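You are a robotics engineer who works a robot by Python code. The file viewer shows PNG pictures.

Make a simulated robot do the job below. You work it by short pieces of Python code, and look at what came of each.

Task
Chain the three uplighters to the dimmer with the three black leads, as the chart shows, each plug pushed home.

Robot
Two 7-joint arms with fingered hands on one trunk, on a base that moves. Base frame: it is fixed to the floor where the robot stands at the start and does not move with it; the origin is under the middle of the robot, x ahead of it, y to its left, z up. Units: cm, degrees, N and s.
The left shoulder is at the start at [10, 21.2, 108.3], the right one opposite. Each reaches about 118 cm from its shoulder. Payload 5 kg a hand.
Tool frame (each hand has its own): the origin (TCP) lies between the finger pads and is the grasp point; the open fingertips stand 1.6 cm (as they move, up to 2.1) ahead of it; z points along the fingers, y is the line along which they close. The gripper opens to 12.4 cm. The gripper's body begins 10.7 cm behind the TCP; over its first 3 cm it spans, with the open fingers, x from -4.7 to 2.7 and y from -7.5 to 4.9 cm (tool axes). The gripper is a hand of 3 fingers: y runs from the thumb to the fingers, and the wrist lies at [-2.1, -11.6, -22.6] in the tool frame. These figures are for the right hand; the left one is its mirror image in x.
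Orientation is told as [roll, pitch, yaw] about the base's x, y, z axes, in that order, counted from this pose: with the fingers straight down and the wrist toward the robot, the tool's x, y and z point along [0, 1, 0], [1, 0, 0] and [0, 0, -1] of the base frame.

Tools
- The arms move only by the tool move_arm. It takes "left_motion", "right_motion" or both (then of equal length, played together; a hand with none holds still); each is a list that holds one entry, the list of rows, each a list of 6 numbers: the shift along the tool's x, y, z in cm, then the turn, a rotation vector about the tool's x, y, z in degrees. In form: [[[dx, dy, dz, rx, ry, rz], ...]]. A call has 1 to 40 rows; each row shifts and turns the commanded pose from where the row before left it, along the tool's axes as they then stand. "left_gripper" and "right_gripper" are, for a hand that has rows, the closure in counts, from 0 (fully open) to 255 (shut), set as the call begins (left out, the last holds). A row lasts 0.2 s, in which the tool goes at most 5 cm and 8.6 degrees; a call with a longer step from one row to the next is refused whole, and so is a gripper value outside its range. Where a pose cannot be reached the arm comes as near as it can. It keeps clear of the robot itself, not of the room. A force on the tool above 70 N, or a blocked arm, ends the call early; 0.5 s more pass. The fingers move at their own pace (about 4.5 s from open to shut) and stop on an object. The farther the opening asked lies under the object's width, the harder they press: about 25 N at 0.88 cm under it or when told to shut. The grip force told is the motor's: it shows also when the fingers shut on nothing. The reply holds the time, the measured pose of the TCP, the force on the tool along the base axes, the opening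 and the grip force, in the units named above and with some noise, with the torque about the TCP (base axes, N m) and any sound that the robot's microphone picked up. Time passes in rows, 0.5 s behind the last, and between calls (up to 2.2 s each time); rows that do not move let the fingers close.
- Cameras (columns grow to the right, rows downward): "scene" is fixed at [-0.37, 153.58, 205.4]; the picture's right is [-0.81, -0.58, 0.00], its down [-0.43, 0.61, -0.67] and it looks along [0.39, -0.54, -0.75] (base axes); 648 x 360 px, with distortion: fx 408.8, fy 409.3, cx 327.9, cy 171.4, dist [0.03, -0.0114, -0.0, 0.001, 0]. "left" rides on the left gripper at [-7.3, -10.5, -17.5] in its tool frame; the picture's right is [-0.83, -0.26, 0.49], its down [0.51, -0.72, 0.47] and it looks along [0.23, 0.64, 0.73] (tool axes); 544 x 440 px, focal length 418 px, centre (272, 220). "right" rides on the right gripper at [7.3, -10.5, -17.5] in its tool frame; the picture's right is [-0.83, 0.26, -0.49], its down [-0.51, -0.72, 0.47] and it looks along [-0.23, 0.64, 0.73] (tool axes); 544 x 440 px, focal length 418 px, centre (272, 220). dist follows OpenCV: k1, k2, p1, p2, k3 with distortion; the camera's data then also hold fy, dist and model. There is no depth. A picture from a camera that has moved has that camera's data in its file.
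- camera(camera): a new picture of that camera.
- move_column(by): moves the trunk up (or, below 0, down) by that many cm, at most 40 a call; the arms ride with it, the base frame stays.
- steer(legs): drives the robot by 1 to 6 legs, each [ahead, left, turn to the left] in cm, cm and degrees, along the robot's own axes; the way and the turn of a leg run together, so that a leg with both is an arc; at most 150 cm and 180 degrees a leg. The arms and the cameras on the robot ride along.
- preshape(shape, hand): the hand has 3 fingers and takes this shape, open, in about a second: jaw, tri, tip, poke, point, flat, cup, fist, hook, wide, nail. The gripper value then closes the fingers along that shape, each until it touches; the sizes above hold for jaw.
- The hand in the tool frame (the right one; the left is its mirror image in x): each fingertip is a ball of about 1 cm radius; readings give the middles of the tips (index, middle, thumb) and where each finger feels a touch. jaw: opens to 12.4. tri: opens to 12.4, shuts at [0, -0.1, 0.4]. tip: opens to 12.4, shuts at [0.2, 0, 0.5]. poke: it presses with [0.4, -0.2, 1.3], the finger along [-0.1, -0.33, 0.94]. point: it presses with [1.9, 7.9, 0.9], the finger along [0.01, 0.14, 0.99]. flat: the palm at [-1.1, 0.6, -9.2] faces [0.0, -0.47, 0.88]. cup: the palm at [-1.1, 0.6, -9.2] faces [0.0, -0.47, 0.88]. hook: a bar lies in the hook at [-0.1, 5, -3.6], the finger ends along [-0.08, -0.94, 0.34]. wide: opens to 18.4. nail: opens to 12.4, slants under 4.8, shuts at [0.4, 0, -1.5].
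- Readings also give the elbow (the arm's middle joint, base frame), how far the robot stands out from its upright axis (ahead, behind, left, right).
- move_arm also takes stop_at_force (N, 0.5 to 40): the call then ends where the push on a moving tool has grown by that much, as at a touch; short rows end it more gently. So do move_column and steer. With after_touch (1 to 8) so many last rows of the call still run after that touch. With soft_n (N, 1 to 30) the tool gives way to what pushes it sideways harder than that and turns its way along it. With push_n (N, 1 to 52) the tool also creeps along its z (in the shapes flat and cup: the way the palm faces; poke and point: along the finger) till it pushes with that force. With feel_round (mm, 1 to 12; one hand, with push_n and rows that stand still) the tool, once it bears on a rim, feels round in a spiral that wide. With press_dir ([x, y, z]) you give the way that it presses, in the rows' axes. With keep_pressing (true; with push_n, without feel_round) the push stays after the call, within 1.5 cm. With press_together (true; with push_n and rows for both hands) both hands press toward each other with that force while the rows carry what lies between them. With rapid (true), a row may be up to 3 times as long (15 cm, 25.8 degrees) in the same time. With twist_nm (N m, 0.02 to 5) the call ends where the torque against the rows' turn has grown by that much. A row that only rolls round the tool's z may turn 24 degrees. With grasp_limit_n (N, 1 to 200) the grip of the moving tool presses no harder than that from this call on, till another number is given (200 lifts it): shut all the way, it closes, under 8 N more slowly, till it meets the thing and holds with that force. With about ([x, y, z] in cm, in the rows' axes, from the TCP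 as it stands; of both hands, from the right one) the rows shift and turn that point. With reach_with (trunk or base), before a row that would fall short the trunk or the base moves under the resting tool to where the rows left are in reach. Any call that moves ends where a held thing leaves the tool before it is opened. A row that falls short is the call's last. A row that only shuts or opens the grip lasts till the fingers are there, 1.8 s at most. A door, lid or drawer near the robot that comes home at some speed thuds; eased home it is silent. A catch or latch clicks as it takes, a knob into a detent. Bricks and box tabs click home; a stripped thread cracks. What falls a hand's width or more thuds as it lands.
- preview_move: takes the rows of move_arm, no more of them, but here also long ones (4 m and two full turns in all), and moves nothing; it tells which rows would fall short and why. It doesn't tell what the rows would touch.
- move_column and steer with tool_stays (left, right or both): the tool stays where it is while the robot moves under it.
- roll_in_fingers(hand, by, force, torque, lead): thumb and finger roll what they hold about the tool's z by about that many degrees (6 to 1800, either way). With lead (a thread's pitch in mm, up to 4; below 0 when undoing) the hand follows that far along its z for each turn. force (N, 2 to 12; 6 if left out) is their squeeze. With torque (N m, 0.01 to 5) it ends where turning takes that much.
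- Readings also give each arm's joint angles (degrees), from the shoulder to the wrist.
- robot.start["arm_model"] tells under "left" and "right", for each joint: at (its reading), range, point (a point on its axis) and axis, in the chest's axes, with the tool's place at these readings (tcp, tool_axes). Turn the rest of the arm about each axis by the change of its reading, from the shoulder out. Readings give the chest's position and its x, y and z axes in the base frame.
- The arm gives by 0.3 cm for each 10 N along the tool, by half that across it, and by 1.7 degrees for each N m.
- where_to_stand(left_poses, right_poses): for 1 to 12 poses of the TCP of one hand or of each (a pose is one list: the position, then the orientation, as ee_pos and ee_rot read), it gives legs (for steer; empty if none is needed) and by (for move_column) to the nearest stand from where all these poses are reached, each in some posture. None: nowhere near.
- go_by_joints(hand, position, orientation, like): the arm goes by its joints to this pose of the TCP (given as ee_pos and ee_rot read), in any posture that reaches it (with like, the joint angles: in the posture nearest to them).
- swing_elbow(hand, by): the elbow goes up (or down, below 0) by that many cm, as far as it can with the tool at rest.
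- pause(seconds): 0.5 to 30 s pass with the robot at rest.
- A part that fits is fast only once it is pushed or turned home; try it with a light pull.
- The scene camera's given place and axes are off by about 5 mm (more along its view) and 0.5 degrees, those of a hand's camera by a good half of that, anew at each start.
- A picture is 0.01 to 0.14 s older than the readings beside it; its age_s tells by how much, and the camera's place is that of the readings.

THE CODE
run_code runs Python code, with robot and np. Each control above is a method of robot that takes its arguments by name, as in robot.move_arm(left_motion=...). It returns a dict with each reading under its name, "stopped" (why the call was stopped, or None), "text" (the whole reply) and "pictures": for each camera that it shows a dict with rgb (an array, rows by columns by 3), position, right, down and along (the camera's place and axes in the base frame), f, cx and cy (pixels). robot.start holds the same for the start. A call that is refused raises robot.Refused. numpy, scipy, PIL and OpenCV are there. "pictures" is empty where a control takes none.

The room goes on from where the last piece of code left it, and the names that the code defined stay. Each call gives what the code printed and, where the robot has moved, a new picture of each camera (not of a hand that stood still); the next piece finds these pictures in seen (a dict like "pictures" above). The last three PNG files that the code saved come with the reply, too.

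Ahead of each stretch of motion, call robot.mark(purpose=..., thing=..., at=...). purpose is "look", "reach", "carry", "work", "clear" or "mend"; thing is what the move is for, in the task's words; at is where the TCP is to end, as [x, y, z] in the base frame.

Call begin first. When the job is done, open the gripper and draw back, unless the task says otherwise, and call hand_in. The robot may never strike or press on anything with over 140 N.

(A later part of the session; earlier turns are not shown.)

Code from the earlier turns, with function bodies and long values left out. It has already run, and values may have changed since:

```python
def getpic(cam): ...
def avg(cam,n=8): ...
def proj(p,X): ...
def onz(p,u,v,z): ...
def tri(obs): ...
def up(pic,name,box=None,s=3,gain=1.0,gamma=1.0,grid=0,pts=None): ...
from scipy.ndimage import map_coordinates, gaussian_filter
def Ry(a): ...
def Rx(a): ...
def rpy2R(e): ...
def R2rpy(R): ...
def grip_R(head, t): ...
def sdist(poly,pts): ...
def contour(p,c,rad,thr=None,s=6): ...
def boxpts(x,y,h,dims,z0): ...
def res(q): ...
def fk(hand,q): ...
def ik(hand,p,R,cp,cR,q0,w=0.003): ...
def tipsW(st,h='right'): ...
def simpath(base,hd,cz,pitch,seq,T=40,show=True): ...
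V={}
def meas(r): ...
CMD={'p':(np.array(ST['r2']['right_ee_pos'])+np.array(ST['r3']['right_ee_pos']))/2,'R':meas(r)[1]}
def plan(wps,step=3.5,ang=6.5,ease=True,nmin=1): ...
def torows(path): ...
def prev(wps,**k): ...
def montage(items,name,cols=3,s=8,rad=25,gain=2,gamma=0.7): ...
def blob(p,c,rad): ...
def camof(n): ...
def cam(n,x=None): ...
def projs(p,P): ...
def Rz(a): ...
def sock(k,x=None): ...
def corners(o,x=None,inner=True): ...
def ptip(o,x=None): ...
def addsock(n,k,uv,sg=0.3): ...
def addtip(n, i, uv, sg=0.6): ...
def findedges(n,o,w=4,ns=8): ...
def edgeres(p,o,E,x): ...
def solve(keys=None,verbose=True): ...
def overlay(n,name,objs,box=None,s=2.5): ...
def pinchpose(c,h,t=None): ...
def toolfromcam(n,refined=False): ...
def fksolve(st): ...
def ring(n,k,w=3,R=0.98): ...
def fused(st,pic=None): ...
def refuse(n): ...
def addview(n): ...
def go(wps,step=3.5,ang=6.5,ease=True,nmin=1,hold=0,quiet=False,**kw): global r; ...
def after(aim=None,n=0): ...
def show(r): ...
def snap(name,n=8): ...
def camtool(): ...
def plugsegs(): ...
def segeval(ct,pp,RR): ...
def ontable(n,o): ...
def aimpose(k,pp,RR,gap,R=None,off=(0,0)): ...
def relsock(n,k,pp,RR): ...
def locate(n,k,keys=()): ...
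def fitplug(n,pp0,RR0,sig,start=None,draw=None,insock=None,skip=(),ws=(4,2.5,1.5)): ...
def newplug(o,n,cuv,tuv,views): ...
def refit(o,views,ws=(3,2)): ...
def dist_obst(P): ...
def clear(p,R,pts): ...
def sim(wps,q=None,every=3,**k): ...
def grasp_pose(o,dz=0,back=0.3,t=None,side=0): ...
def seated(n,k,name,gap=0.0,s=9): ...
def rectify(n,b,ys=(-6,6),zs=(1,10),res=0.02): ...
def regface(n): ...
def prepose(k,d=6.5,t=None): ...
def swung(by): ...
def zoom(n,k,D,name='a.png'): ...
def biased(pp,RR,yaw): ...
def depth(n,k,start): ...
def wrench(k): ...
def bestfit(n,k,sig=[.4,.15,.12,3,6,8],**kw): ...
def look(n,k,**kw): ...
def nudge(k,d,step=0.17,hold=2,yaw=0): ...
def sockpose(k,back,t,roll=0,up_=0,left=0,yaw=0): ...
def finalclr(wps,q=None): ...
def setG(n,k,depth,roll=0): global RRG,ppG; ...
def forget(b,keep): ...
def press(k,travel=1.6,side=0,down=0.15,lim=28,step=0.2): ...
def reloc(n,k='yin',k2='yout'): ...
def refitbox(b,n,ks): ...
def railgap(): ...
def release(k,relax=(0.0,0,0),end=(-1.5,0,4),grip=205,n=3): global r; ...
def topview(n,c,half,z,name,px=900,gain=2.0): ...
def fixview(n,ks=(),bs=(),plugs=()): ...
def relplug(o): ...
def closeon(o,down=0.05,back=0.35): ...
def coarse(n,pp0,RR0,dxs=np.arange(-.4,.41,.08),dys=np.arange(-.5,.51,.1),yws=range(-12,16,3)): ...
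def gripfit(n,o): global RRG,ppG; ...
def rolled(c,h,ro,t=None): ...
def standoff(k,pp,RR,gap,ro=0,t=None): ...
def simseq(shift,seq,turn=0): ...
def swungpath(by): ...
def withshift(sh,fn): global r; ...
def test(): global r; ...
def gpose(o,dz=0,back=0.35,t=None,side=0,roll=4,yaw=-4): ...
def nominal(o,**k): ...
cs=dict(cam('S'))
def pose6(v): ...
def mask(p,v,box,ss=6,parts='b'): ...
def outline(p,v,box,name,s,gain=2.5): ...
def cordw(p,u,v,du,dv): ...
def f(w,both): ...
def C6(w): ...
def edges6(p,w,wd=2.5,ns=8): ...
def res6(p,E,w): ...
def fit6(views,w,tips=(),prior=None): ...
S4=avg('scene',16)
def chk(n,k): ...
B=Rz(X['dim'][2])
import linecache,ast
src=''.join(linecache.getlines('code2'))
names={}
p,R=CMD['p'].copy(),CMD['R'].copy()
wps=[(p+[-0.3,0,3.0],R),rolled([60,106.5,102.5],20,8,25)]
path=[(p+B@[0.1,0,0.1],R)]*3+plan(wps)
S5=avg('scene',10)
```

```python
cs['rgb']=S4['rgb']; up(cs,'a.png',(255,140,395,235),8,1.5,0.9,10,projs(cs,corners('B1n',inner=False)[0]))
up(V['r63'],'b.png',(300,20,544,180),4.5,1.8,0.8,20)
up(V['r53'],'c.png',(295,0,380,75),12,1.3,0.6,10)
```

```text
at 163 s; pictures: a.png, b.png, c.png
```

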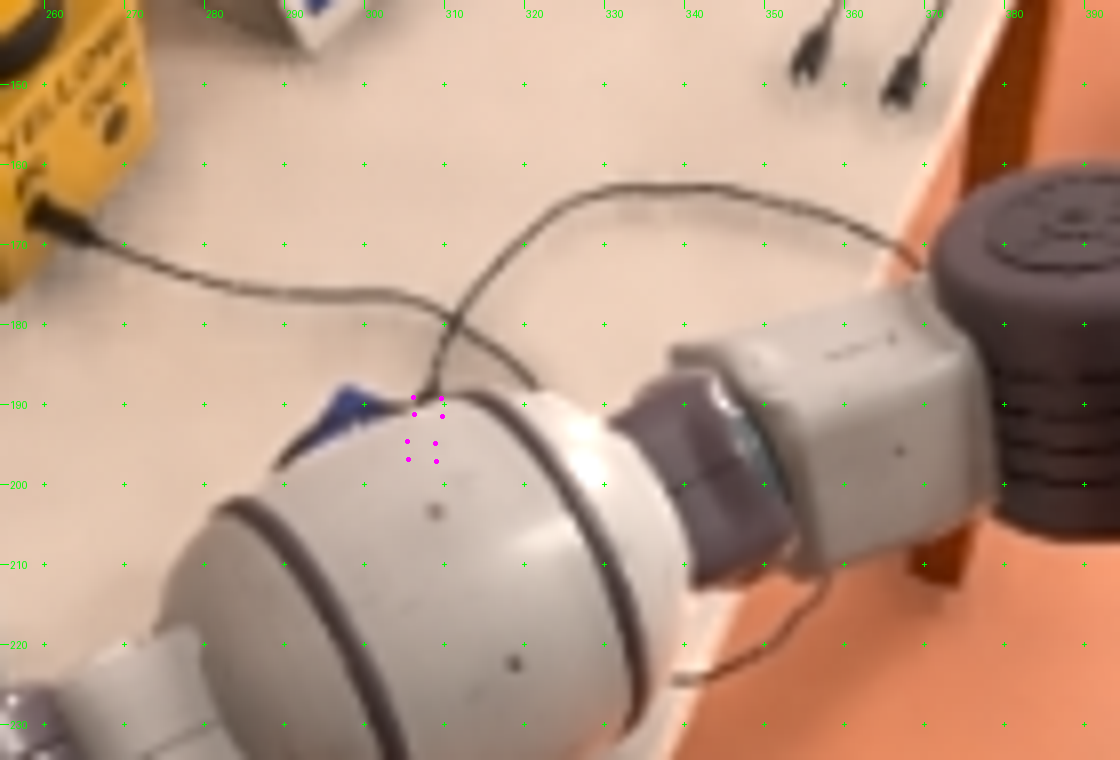

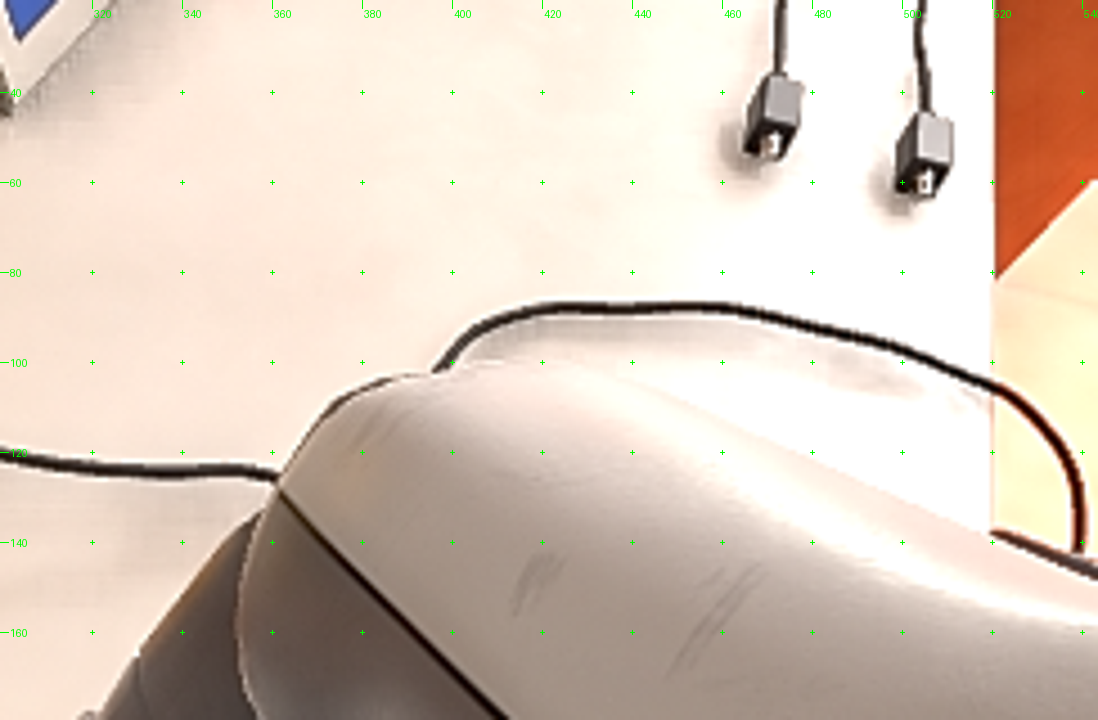

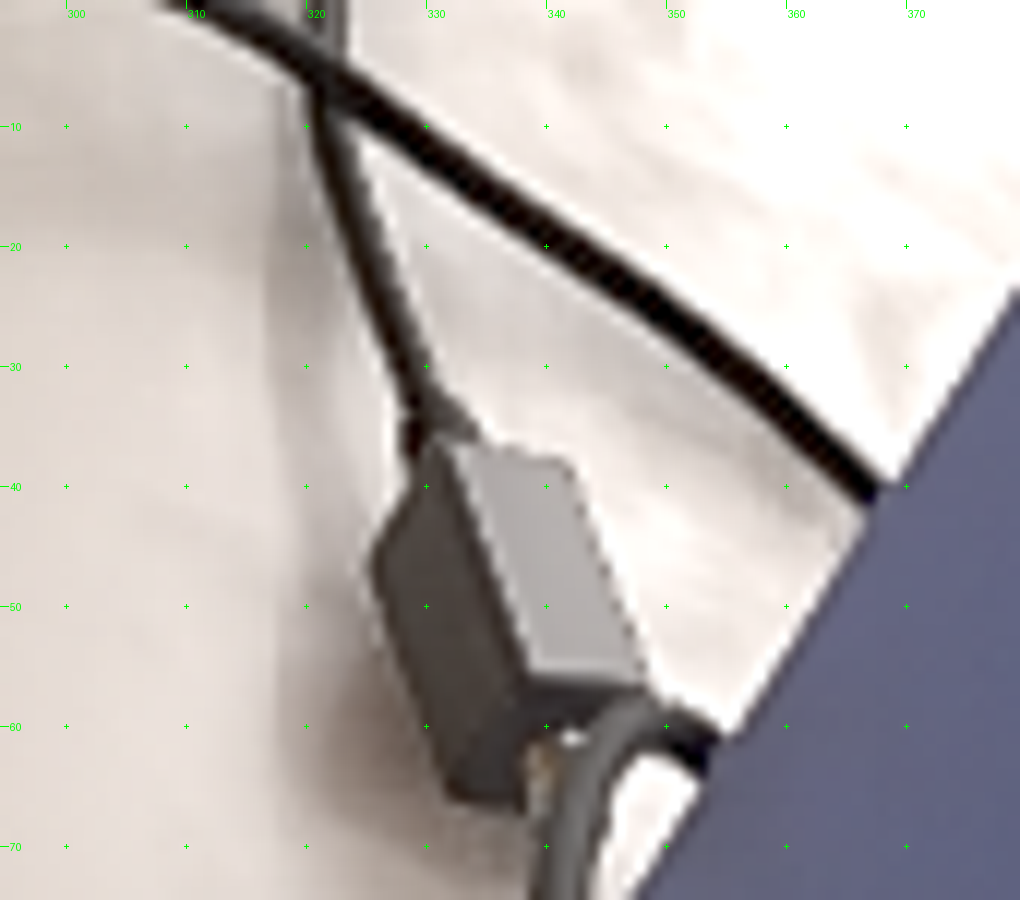

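```python
def trace(p,us,v0,win=5):
    g=gaussian_filter(p['rgb'].mean(2),0.6); out=[]; v=v0; dv=0
    for u in us:
        vs=np.arange(v+dv-win,v+dv+win,.1); pr=map_coordinates(g,[vs,0*vs+u],order=3); vn=vs[pr.argmin()]; dv=vn-v if out else 0; v=vn; out.append((u,v))
    return np.array(out)
fixview('r64',ks=['yout'],bs=['yel']); p6=cam('r64')
th_=trace(p6,range(248,362,8),103); cs['rgb']=S4['rgb']; ts_=trace(cs,range(266,309,2),169,2.5)
def tricurve(pa_,ta,pb,tb):
    out=[]
    for u,v in ta:
        zs=np.arange(84,93,.02); Pz=np.array([onz(pa_,u,v,z) for z in zs]); q=projs(pb,Pz); e=np.abs(q[:,1]-np.interp(q[:,0],tb[:,0],tb[:,1])); out.append(np.r_[Pz[e.argmin()],abs(e[-1]-e[-51])])
    return np.array(out)
print(tricurve(p6,th_,cs,ts_))
t4=trace(cam('r54'),range(414,544,6),36); print(tricurve(p6,th_,cam('r54'),t4))
print(p6['position'],cam('r54')['position'],sock('yin'))
```

```text
r64 yout shift [0.66 0.03] radius 1.078 inl 49
view [-0.02  0.02 -0.01 -0.02 -0.03 -0.05]
[[77.29 81.13 88.08  0.42]
 [76.19 81.08 88.12  0.77]
 [75.26 80.75 87.86  0.81]
 [74.36 80.37 87.6   0.73]
 [73.37 80.18 87.62  0.73]
 [72.42 79.9  87.58  0.64]
 [71.56 79.44 87.38  0.68]
 [70.68 79.   87.24  0.61]
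 [69.97 78.1  86.66  0.58]
 [69.25 77.21 86.22  0.53]
 [68.37 76.79 86.3   0.42]
 [67.58 76.03 86.04  0.41]
 [66.88 74.98 85.64  0.28]
 [65.96 74.8  86.08  0.42]
 [65.06 74.29 85.94  0.33]]
[[77.16 81.33 88.3   8.92]
 [75.78 81.78 88.88  9.32]
 [74.84 81.52 88.68  9.02]
 [73.99 81.1  88.38  9.08]
 [73.13 80.66 88.14  9.04]
 [72.28 80.2  87.9   8.95]
 [71.44 79.7  87.66  8.79]
 [70.6  79.2  87.44  8.56]
 [69.75 78.7  87.28  8.5 ]
 [68.96 78.08 87.1   8.39]
 [68.17 77.43 86.94  8.17]
 [67.37 76.79 86.8   8.46]
 [66.63 76.01 86.64  9.32]
 [65.87 75.24 86.5   6.51]
 [64.97 74.73 86.36  6.5 ]]
[ 57.25 113.39 123.02] [ 54.47 117.38 107.93] [80.96 82.1  88.93]
at 163 s; pictures: none, as the robot has not moved
```

```python
Pc=np.array([onz(cs,u,v,85.2) for u,v in [(358,142),(365,129),(373,116),(377,105),(384,100),(390,102),(387,114),(377,130),(369,146)]]); print(Pc,np.linalg.norm(np.diff(Pc,axis=0),axis=1).sum())
hov=rolled([72.6,80.4,91.5],28,4,15); cage=rolled([73.0,80.6,86.65],28,4,15)
way1=[rolled([66,94,103],26,6,20),rolled([71.5,82,97],28,4,15),hov]
way2=[rolled([67,77.5,89.5],28,4,12),rolled([61.5,77,96],15,6,10),rolled([62,81,103.5],5,8,10),rolled([70,90,104.5],5,8,12),rolled([79,94,98],8,8,15),rolled([80,94.5,91],10,8,15)]
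q=sim(way1+[cage]); sv=dict(CMD); CMD['p'],CMD['R']=cage; q=sim(way2,q=q,every=2); CMD.update(sv)
```

```text
[[58.97 45.71 85.2 ]
 [60.77 37.24 85.2 ]
 [62.32 27.99 85.2 ]
 [64.74 20.43 85.2 ]
 [63.94 15.47 85.2 ]
 [60.97 15.13 85.2 ]
 [57.94 23.22 85.2 ]
 [56.25 34.8  85.2 ]
 [54.01 45.06 85.2 ]] 64.82645409836874
0 [ 60. 106. 103.] [ 102.   18.  -81.  100.   45. -108.  146.] e0.0 elb [ 29.  70. 120.] clr 12.5 hand blu | fing 5.0 1 dim
3 [ 64.  98. 103.] [ 104.   25.  -82.   96.   46. -102.  134.] e0.0 elb [ 27.  66. 121.] clr 11.4 hand blu | fing 5.5 2 dim
6 [ 68.  89. 102.] [105.  29. -83.  90.  46. -95. 122.] e0.0 elb [ 25.  62. 122.] clr 11.5 hand blu | fing 8.9 2 blu
9 [71. 82. 97.] [103.  31. -85.  81.  45. -87. 114.] e0.0 elb [ 24.  61. 121.] clr 11.2 hand blu | fing 7.7 1 yel
12 [73. 80. 88.] [ 98.  29. -87.  75.  41. -80. 115.] e0.0 elb [ 24.  63. 117.] clr 5.7 fore0.0 blu | fing 5.9 3 yel
13 [73. 80. 87.] [ 98.  29. -87.  74.  41. -79. 115.] e0.0 elb [ 25.  63. 116.] clr 4.6 fore0.0 blu | fing 5.9 3 yel
0 [72. 80. 87.] [ 98.  30. -87.  76.  41. -80. 115.] e0.0 elb [ 24.  62. 116.] clr 4.8 fore0.0 blu | fing 7.0 3 yel
2 [67. 77. 90.] [ 99.  36. -87.  85.  43. -85. 115.] e0.0 elb [ 21.  58. 118.] clr 5.7 hand blu | fing 5.7 7 blu
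4 [62. 77. 95.] [101.  39. -85.  93.  48. -97. 124.] e0.0 elb [ 20.  56. 120.] clr 7.4 hand blu | fing 4.9 7 blu
6 [ 61.  79. 102.] [ 105.   36.  -82.   93.   53. -107.  130.] e0.0 elb [ 22.  58. 122.] clr 11.7 hand blu | fing 6.5 2 blu
8 [ 63.  83. 104.] [ 106.   31.  -80.   89.   55. -111.  134.] e0.0 elb [ 25.  62. 123.] clr 13.6 hand blu | fing 7.4 2 blu
10 [ 68.  89. 105.] [ 107.   21.  -81.   78.   54. -110.  134.] e0.0 elb [ 29.  68. 124.] clr 14.9 hand blu | fing 10.7 2 blu
12 [ 74.  92. 103.] [ 108.   14.  -82.   65.   51. -104.  130.] e0.0 elb [ 31.  74. 124.] clr 15.5 hand dim | fing 9.6 1 yel
14 [79. 94. 98.] [106.   7. -84.  53.  49. -95. 126.] e0.0 elb [ 33.  79. 122.] clr 10.5 hand dim | fing 6.2 3 yel
16 [80. 94. 93.] [103.   5. -85.  48.  47. -90. 125.] e0.0 elb [ 32.  81. 119.] clr 6.0 hand dim | fing 3.4 3 yel
17 [80. 94. 91.] [102.   5. -86.  47.  47. -89. 125.] e0.0 elb [ 32.  81. 119.] clr 5.2 hand dim | fing 3.4 3 yel
at 163 s; pictures: none, as the robot has not moved
```

```python
robot.mark(purpose='reach',thing='first black lead, which lies over the second one',at=[float(x) for x in cage[0]])
go(way1+[cage])
fixview('r65',ks=['yout'],bs=['yel'])
cordA=np.array([[74.84,81.52,88.68],[73.99,81.1,88.38],[73.13,80.66,88.14],[72.28,80.2,87.9],[71.44,79.7,87.66]])
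up(V['r65'],'a.png',(100,200,400,440),3.5,2,0.8,0,projs(cam('r65'),cordA)); print((cordA-CMD['p'])@CMD['R'])
```

```text
stopped None
t 166.3
right_ee_pos [72.46, 80.27, 87.05]
right_ee_rot [14.8, 3.0, -66.4]
right_ft_force [-1.4, 0.0, 0.0]
right_wrist_torque [0.03, 0.0, 0.02]
right_gripper_width 2.72
right_grasp_force 0.0
right_fingertips [[0.14, 2.26, 0.51], [-1.14, -0.55, -5.69], [0.1, -2.38, 0.41]]
right_joint angles [97.6, 28.9, -87.4, 74.6, 40.7, -79.5, 115.6]
right_elbow [24.28, 62.71, 116.3]
chest position [-12.55, 110.44, 128.72]
pos [72.45 80.25 86.99] meas-aim [-0.2  -0.22 -0.03] [-0.13 -0.14 -0.34] rows 14
r65 yout shift [ 0.82 -0.11] radius 1.098 inl 49
view [-0.05 -0.01  0.04  0.   -0.02  0.01]
[[ 3.   -0.31 -0.98]
 [ 2.01 -0.25 -0.94]
 [ 1.01 -0.18 -0.95]
 [ 0.02 -0.09 -0.97]
 [-0.97  0.04 -1.  ]]
at 166 s; pictures: scene, right, a.png
```

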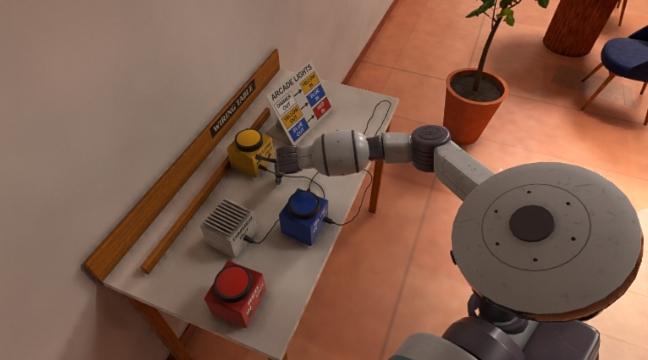

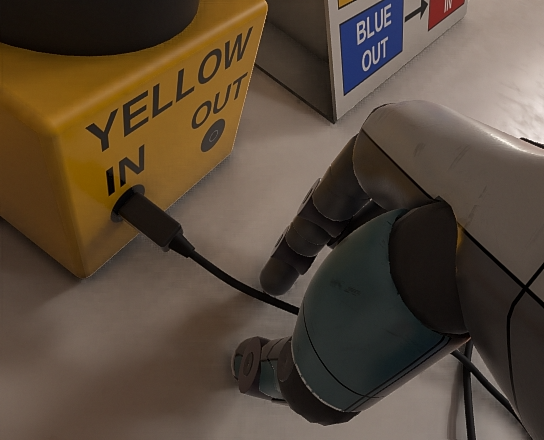

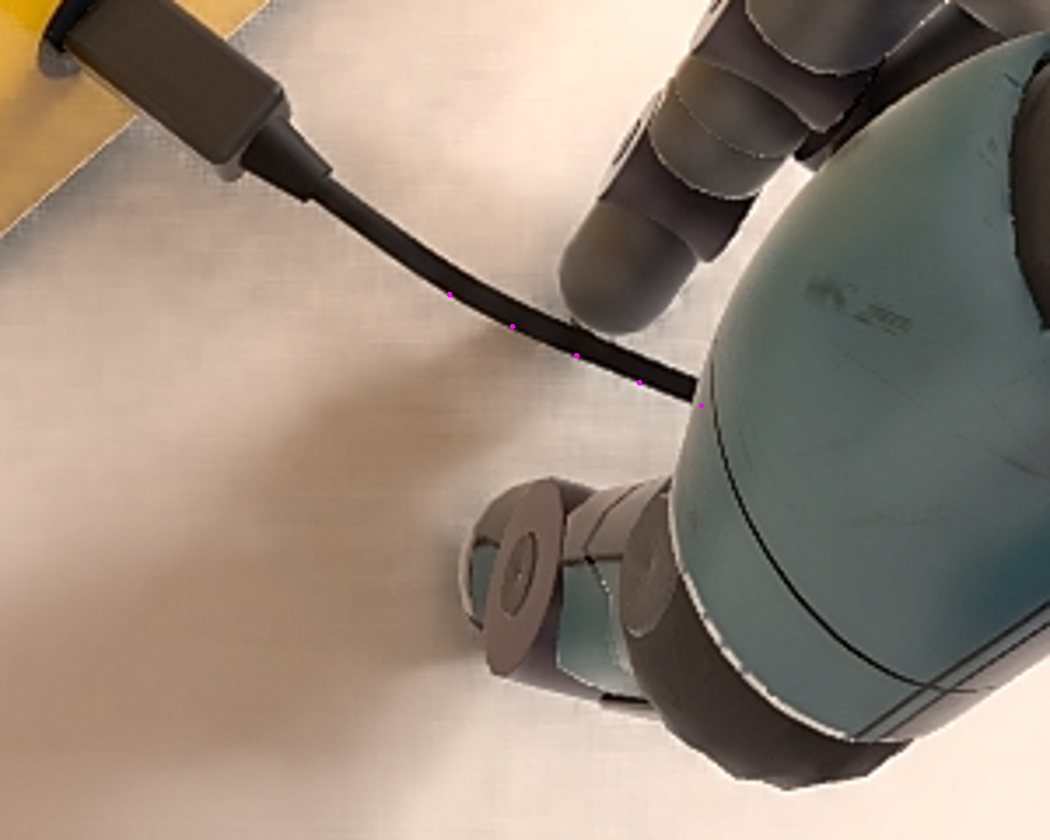

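```python
S6=avg('scene',12); cs['rgb']=S6['rgb']; up(cs,'a.png',(240,140,390,250),7,1.6,0.85,10)
up(V['r65'],'b.png',(430,320,530,440),8,2.6,0.7,0)
```

```text
at 166 s; pictures: a.png, b.png
```

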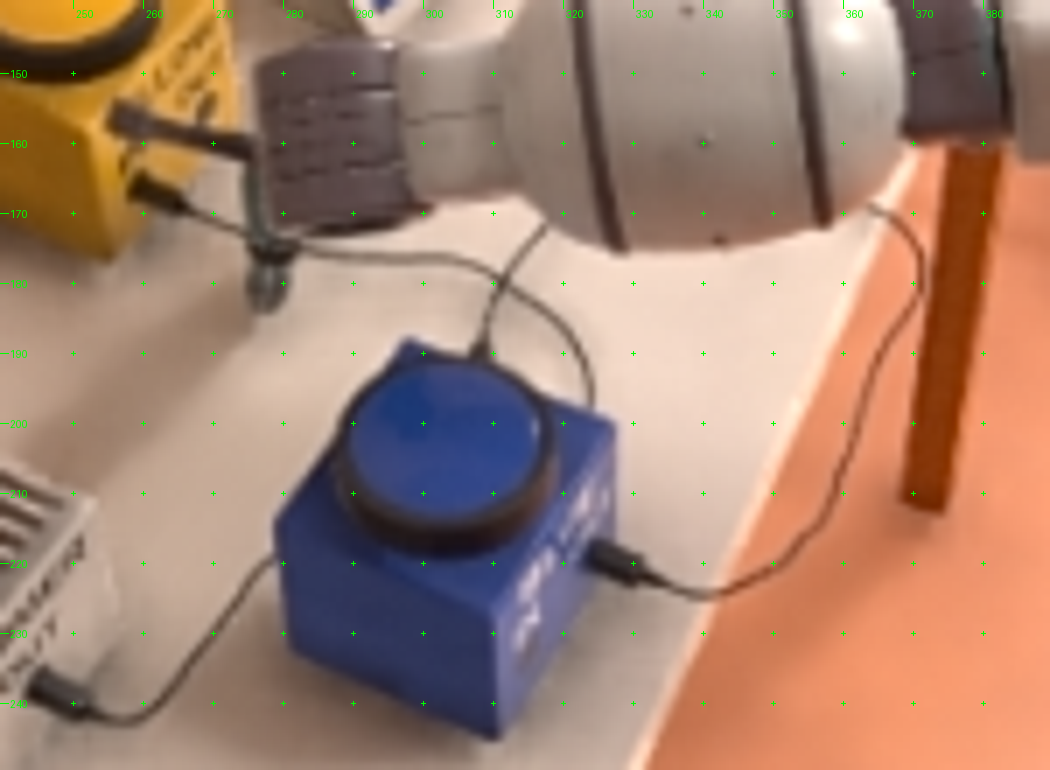

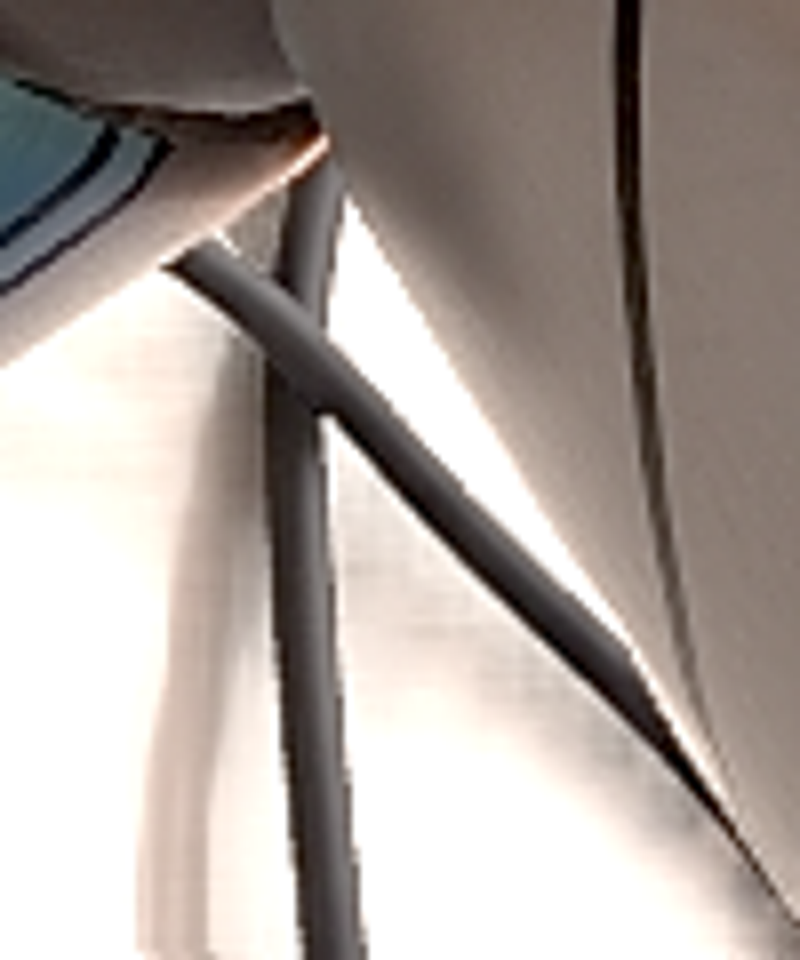

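```python
way2=[rolled([68,77.8,88.8],28,4,13),rolled([63,78,94.5],20,6,10),rolled([63,82,99.5],12,8,10)]
robot.mark(purpose='carry',thing='first black lead off the second one',at=[float(x) for x in way2[-1][0]])
path=[(CMD['p'].copy(),CMD['R'].copy())]*5+plan(way2,step=1.6)
r=robot.move_arm(right_motion=[torows(path)],right_gripper=255,grasp_limit_n=8); after(path[-1],len(path))
snap('r66'); S7=avg('scene',8); cs['rgb']=S7['rgb']; up(cs,'a.png',(230,130,390,260),6,1.6,0.85,10); up(V['r66'],'b.png',None,2,1.8,0.8,0)
```

```text
stopped None
t 171.7
right_ee_pos [62.91, 81.95, 99.97]
right_ee_rot [9.2, 6.7, -81.7]
right_ft_force [2.8, -0.9, -1.5]
right_wrist_torque [0.0, 0.03, -0.01]
right_gripper_width 0.0
right_grasp_force 8.3
right_fingertips [[0.41, 0.69, 0.47], [-1.21, -0.32, -7.14], [-0.14, -0.87, 0.34]]
right_joint angles [103.8, 33.2, -81.9, 90.2, 52.6, -105.1, 128.0]
right_elbow [23.41, 60.16, 121.57]
chest position [-12.56, 110.45, 128.84]
pos [62.8  82.02 99.98] meas-aim [0.13 0.07 0.08] [-0.1   0.27  0.33] rows 20
at 172 s; pictures: scene, right, a.png, b.png
```

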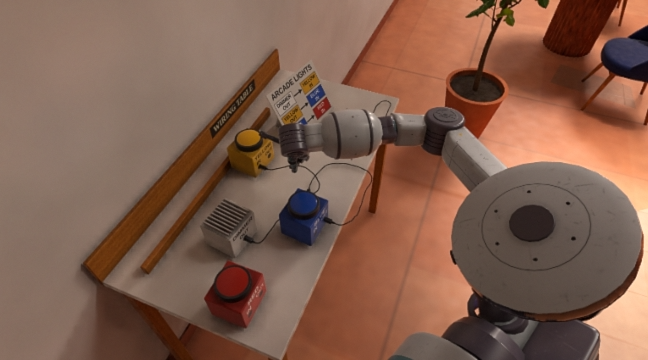

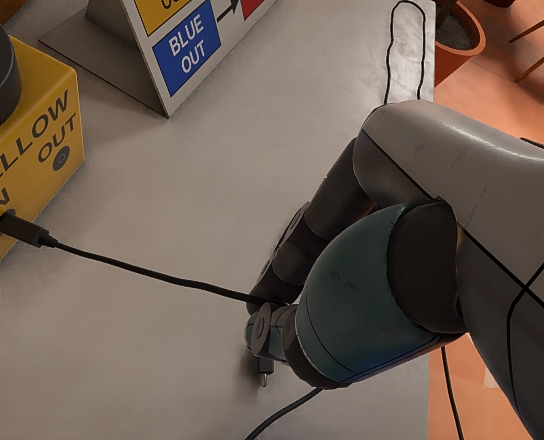

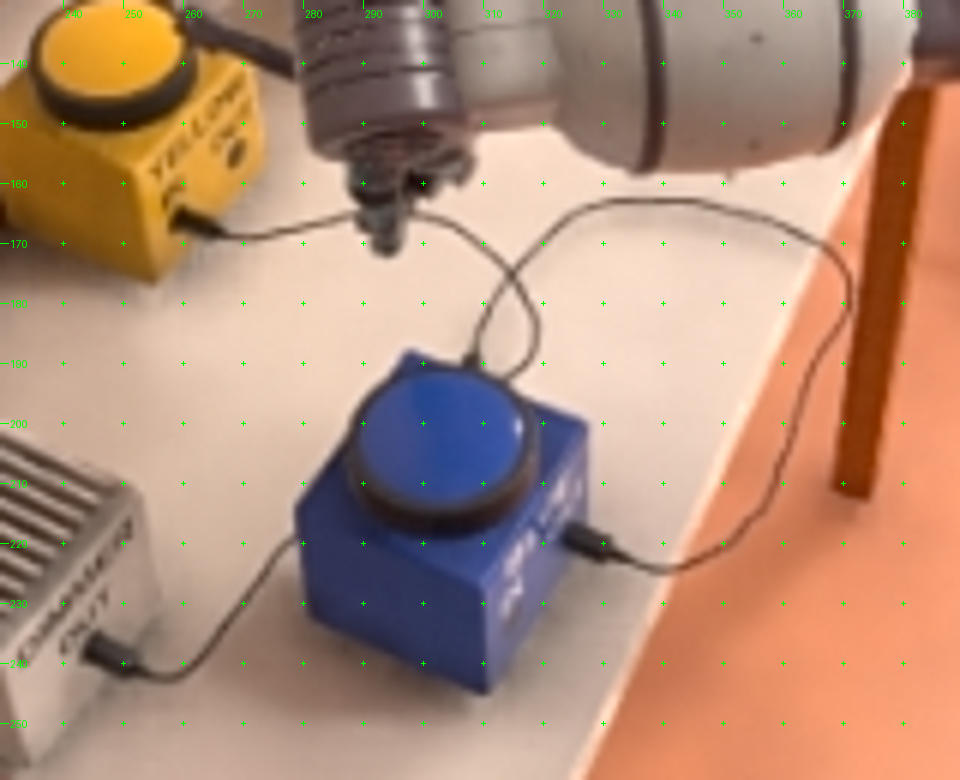

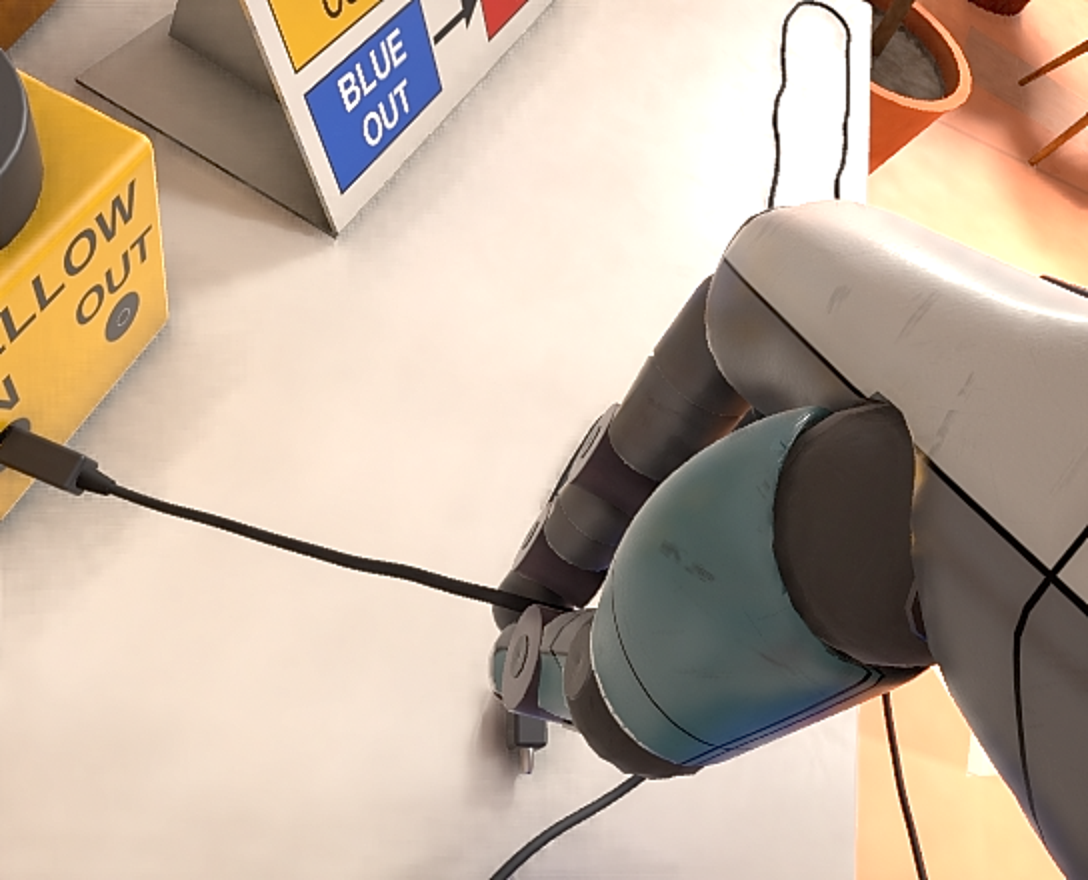

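```python
way3=[rolled([68,87.5,99.5],8,8,10),rolled([74,93,96],0,8,10),rolled([76.5,94.5,90],-8,10,10)]
sim(way3,every=2)
robot.mark(purpose='carry',thing='first black lead off the second one',at=[float(x) for x in way3[-1][0]])
go(way3,step=2.5)
snap('r67'); S7=avg('scene',8); cs['rgb']=S7['rgb']; up(cs,'a.png',(230,130,390,260),6,1.6,0.85,10); up(V['r67'],'b.png',None,2,1.8,0.8,0)
```

```text
0 [ 64.  83. 100.] [ 104.   32.  -82.   89.   53. -105.  129.] e0.0 elb [ 24.  61. 121.] clr 9.9 hand blu | fing 4.8 2 blu
2 [ 67.  87. 100.] [ 104.   24.  -82.   80.   52. -106.  130.] e0.0 elb [ 28.  66. 121.] clr 10.4 hand blu | fing 7.6 5 blu
4 [72. 91. 98.] [ 104.   14.  -82.   66.   51. -105.  132.] e0.0 elb [ 31.  74. 121.] clr 11.4 hand dim | fing 8.4 7 dim
6 [75. 94. 94.] [ 103.    6.  -83.   50.   51. -102.  134.] e0.0 elb [ 32.  81. 120.] clr 6.8 hand dim | fing 4.5 7 dim
8 [76. 95. 90.] [101.   2. -83.  42.  50. -99. 136.] e0.0 elb [ 33.  84. 118.] clr 4.3 hand dim | fing 3.8 7 dim
stopped None
t 174.6
right_ee_pos [75.92, 94.38, 90.36]
right_ee_rot [9.4, 8.9, -101.9]
right_ft_force [0.2, -0.6, 0.0]
right_wrist_torque [-0.03, 0.0, 0.01]
right_gripper_width 0.0
right_grasp_force 7.8
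right_fingertips [[0.41, 0.69, 0.47], [-1.21, -0.32, -7.14], [-0.14, -0.87, 0.34]]
right_joint angles [100.9, 2.4, -82.4, 43.0, 50.2, -99.3, 136.0]
right_elbow [32.67, 83.4, 118.05]
chest position [-12.61, 110.42, 128.84]
pos [75.87 94.39 90.37] meas-aim [-0.29 -0.17 -0.03] [ 0.08 -0.09  0.12] rows 12
at 175 s; pictures: scene, right, a.png, b.png
```

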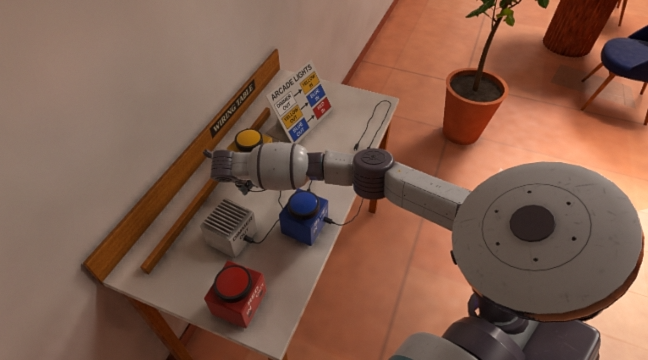

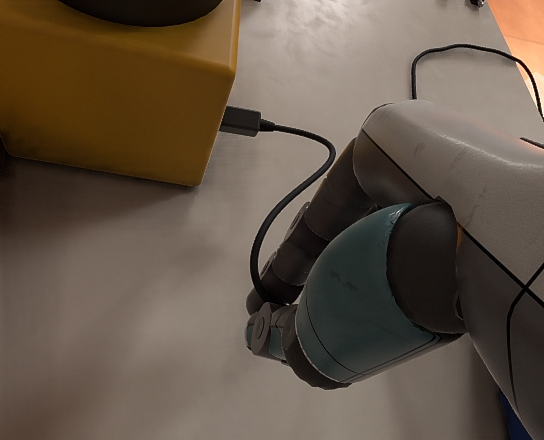

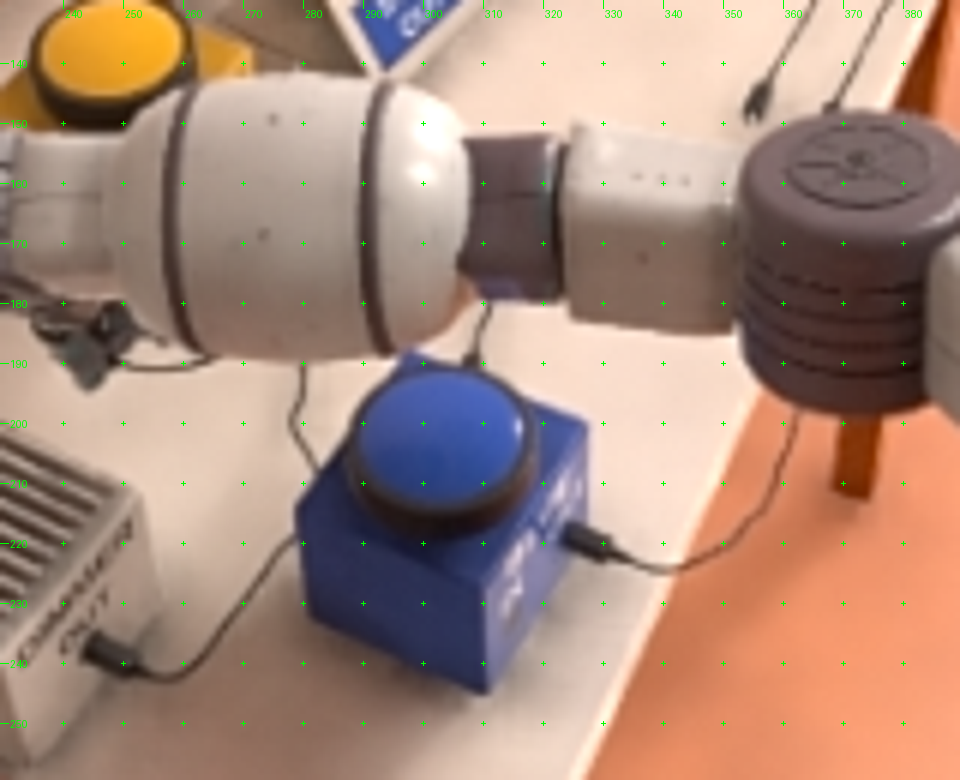

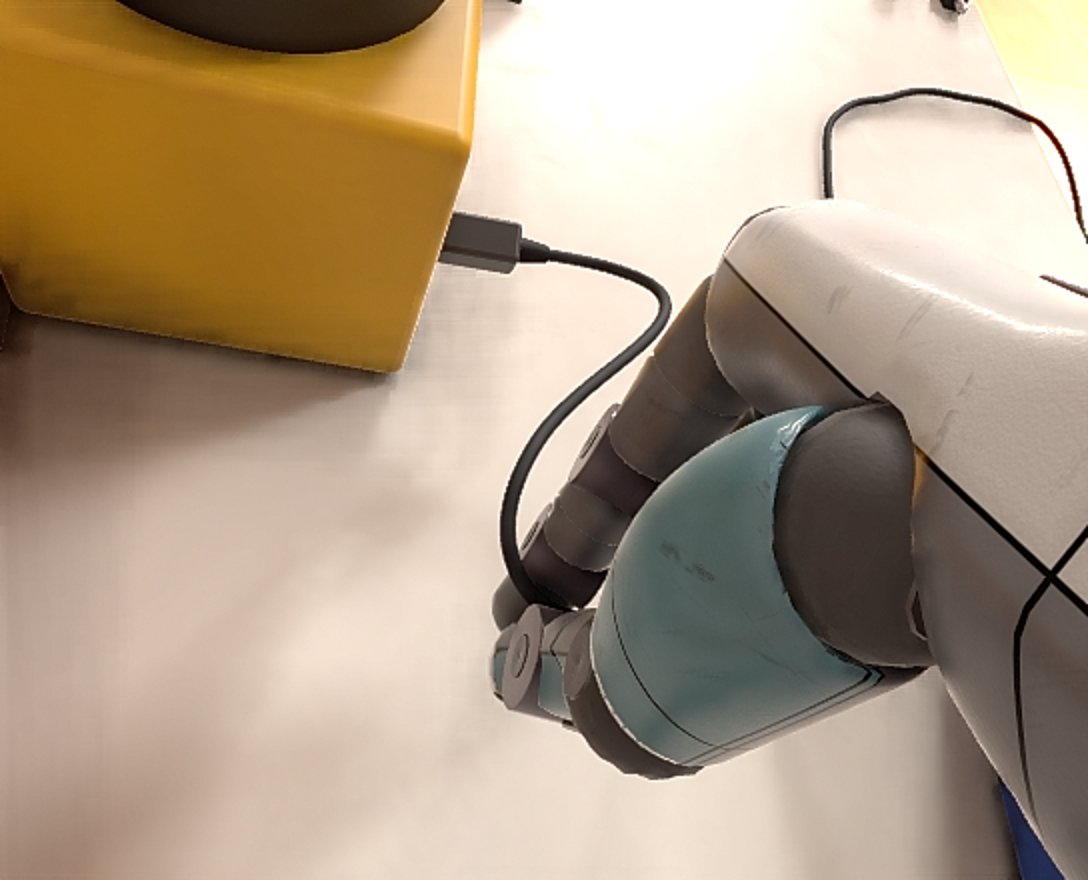

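```python
p,R=CMD['p'].copy(),CMD['R'].copy()
wps=[(p+[0,1.2,4.5],R),rolled([73,93,101],10,8,14),rolled([66,83,102],55,5,22)]
q=sim(wps)
robot.mark(purpose='clear',thing='first black lead',at=[float(x) for x in wps[-1][0]])
path=[(p+[0,.25*i,0],R) for i in(1,2,3)]+plan(wps)
r=robot.move_arm(right_motion=[torows(path)],right_gripper=200,grasp_limit_n=200); after(path[-1],len(path))
snap('r68'); S7=avg('scene',8); cs['rgb']=S7['rgb']; up(cs,'a.png',(230,130,390,260),6,1.6,0.85,10); up(V['r68'],'b.png',None,2,1.8,0.8,0)
```

```text
0 [76. 95. 92.] [ 102.    2.  -82.   43.   50. -100.  136.] e0.0 elb [ 33.  84. 119.] clr 4.8 hand dim | fing 3.5 7 dim
3 [ 74.  94. 100.] [ 105.   11.  -82.   61.   51. -103.  133.] e0.0 elb [ 32.  77. 122.] clr 11.5 hand dim | fing 6.4 2 dim
6 [ 71.  91. 102.] [106.  24. -83.  81.  49. -96. 123.] e0.0 elb [ 28.  66. 122.] clr 12.5 hand blu | fing 10.2 2 dim
9 [ 68.  86. 102.] [104.  36. -82.  93.  49. -82. 109.] e0.0 elb [ 22.  58. 122.] clr 11.8 hand blu | fing 8.7 2 blu
12 [ 66.  83. 102.] [103.  44. -81.  97.  51. -71.  96.] e0.0 elb [ 17.  53. 122.] clr 12.2 hand blu | fing 7.3 2 blu
stopped None
t 178.2
right_ee_pos [65.8, 82.75, 102.57]
right_ee_rot [21.6, 4.8, -39.6]
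right_ft_force [-0.1, 0.6, -0.7]
right_wrist_torque [-0.01, -0.01, -0.02]
right_gripper_width 2.67
right_grasp_force 0.2
right_fingertips [[0.13, 2.35, 0.56], [-1.3, -0.38, -5.73], [-0.04, -2.39, 0.21]]
right_joint angles [103.7, 44.0, -81.7, 97.1, 51.4, -71.1, 96.0]
right_elbow [17.45, 52.93, 122.14]
chest position [-12.69, 110.36, 128.79]
pos [ 65.74  82.72 102.59] meas-aim [0.03 0.03 0.27] [ 0.03  0.17 -0.38] rows 16
at 178 s; pictures: scene, right, a.png, b.png
```

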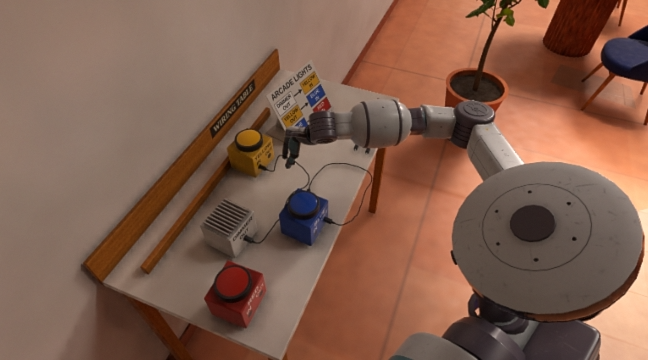

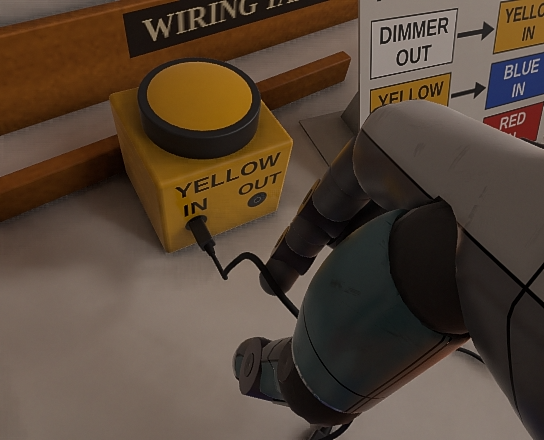

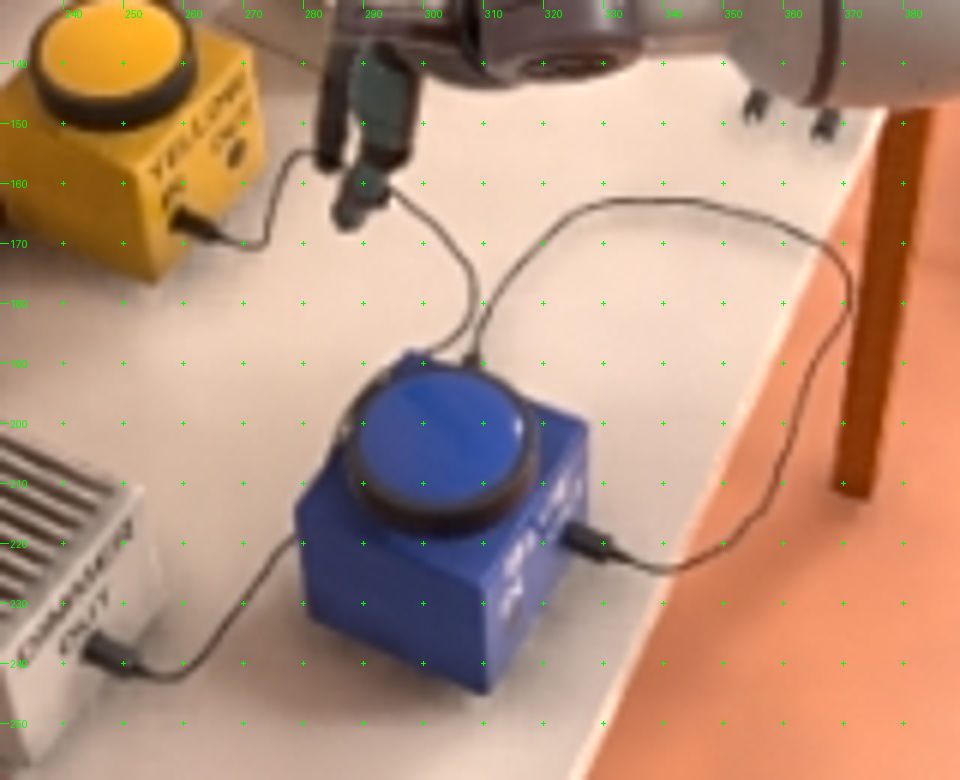

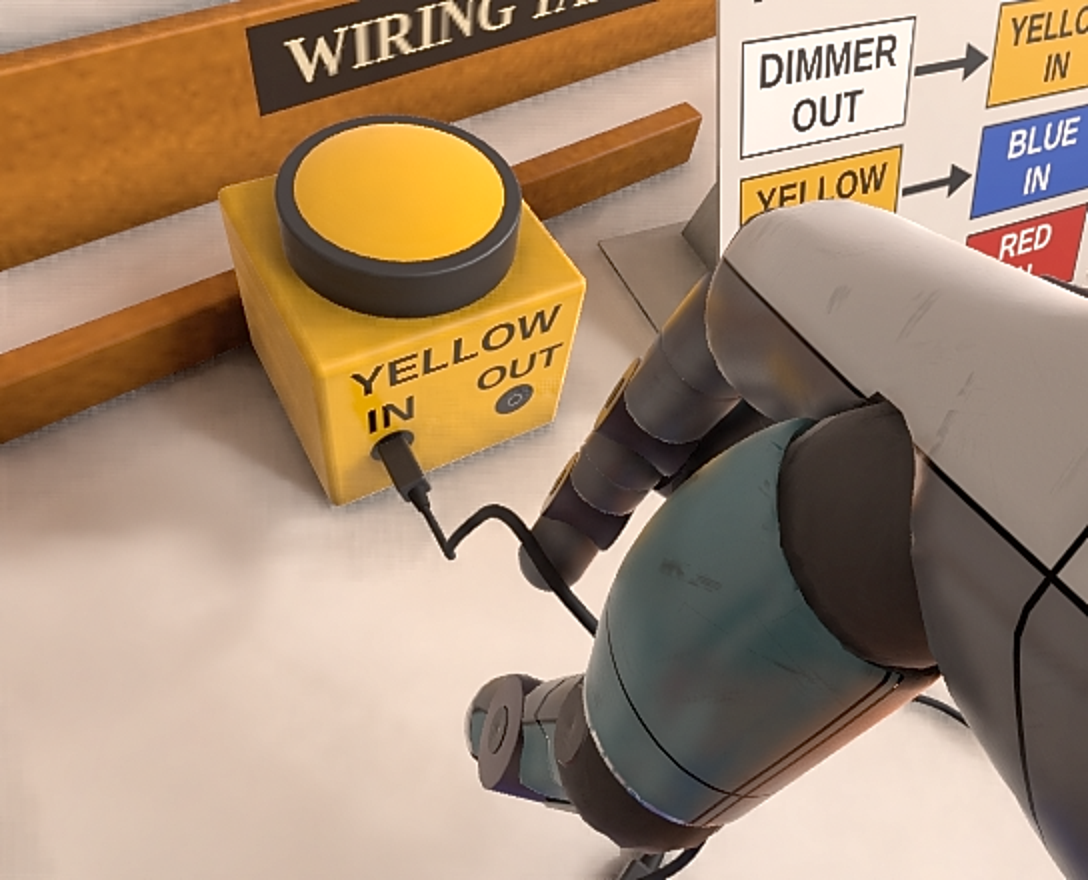

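```python
wps=[rolled([70.5,89.5,99],30,8,14),rolled([74.5,94.3,90],8,10,8)]
sim(wps)
robot.mark(purpose='mend',thing='first black lead, caught on the finger',at=[float(x) for x in wps[-1][0]])
go(wps,step=2.8)
r=robot.preshape(shape='nail',hand='right'); after()
snap('r69'); S7=avg('scene',8); cs['rgb']=S7['rgb']; up(cs,'a.png',(210,130,370,260),6,1.6,0.85,10); up(V['r69'],'b.png',None,2,1.8,0.8,0)
```

```text
0 [ 66.  83. 103.] [104.  43. -82.  96.  51. -73.  98.] e0.0 elb [ 18.  54. 122.] clr 12.3 hand blu | fing 7.7 2 blu
3 [ 69.  88. 101.] [105.  32. -84.  88.  50. -86. 110.] e0.0 elb [ 24.  61. 122.] clr 11.4 hand blu | fing 9.0 7 blu
6 [72. 92. 96.] [104.  19. -85.  72.  51. -95. 121.] e0.0 elb [ 29.  70. 121.] clr 10.1 hand blu | fing 7.0 3 yel
9 [74. 94. 90.] [101.   9. -85.  55.  51. -96. 126.] e0.0 elb [ 32.  78. 118.] clr 4.7 hand dim | fing 4.0 7 dim
stopped None
t 180.7
right_ee_pos [74.59, 94.13, 90.4]
right_ee_rot [7.5, 8.8, -85.9]
right_ft_force [-1.4, 0.4, -0.3]
right_wrist_torque [-0.03, -0.03, -0.02]
right_gripper_width 2.64
right_grasp_force 0.1
right_fingertips [[0.13, 2.35, 0.56], [-1.3, -0.38, -5.73], [-0.04, -2.39, 0.21]]
right_joint angles [100.9, 8.6, -84.4, 54.4, 50.5, -95.9, 125.2]
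right_elbow [31.56, 78.44, 117.7]
chest position [-12.67, 110.33, 128.78]
pos [74.51 94.19 90.32] meas-aim [ 0.34 -0.07 -0.1 ] [ 0.1  -0.13  0.08] rows 10
stopped None
t 181.6
right_ee_pos [74.57, 94.13, 90.42]
right_ee_rot [7.6, 8.7, -85.9]
right_ft_force [0.6, -0.6, -0.4]
right_wrist_torque [0.0, 0.01, 0.03]
right_gripper_width 11.02
right_grasp_force 0.1
right_fingertips [[-0.01, 7.02, 0.3], [-1.3, -0.38, -5.73], [0.01, -7.19, 0.25]]
right_joint angles [100.9, 8.7, -84.4, 54.6, 50.4, -95.9, 125.3]
right_elbow [31.8, 78.15, 117.94]
chest position [-12.68, 110.35, 128.78]
at 182 s; pictures: scene, right, a.png, b.png
```

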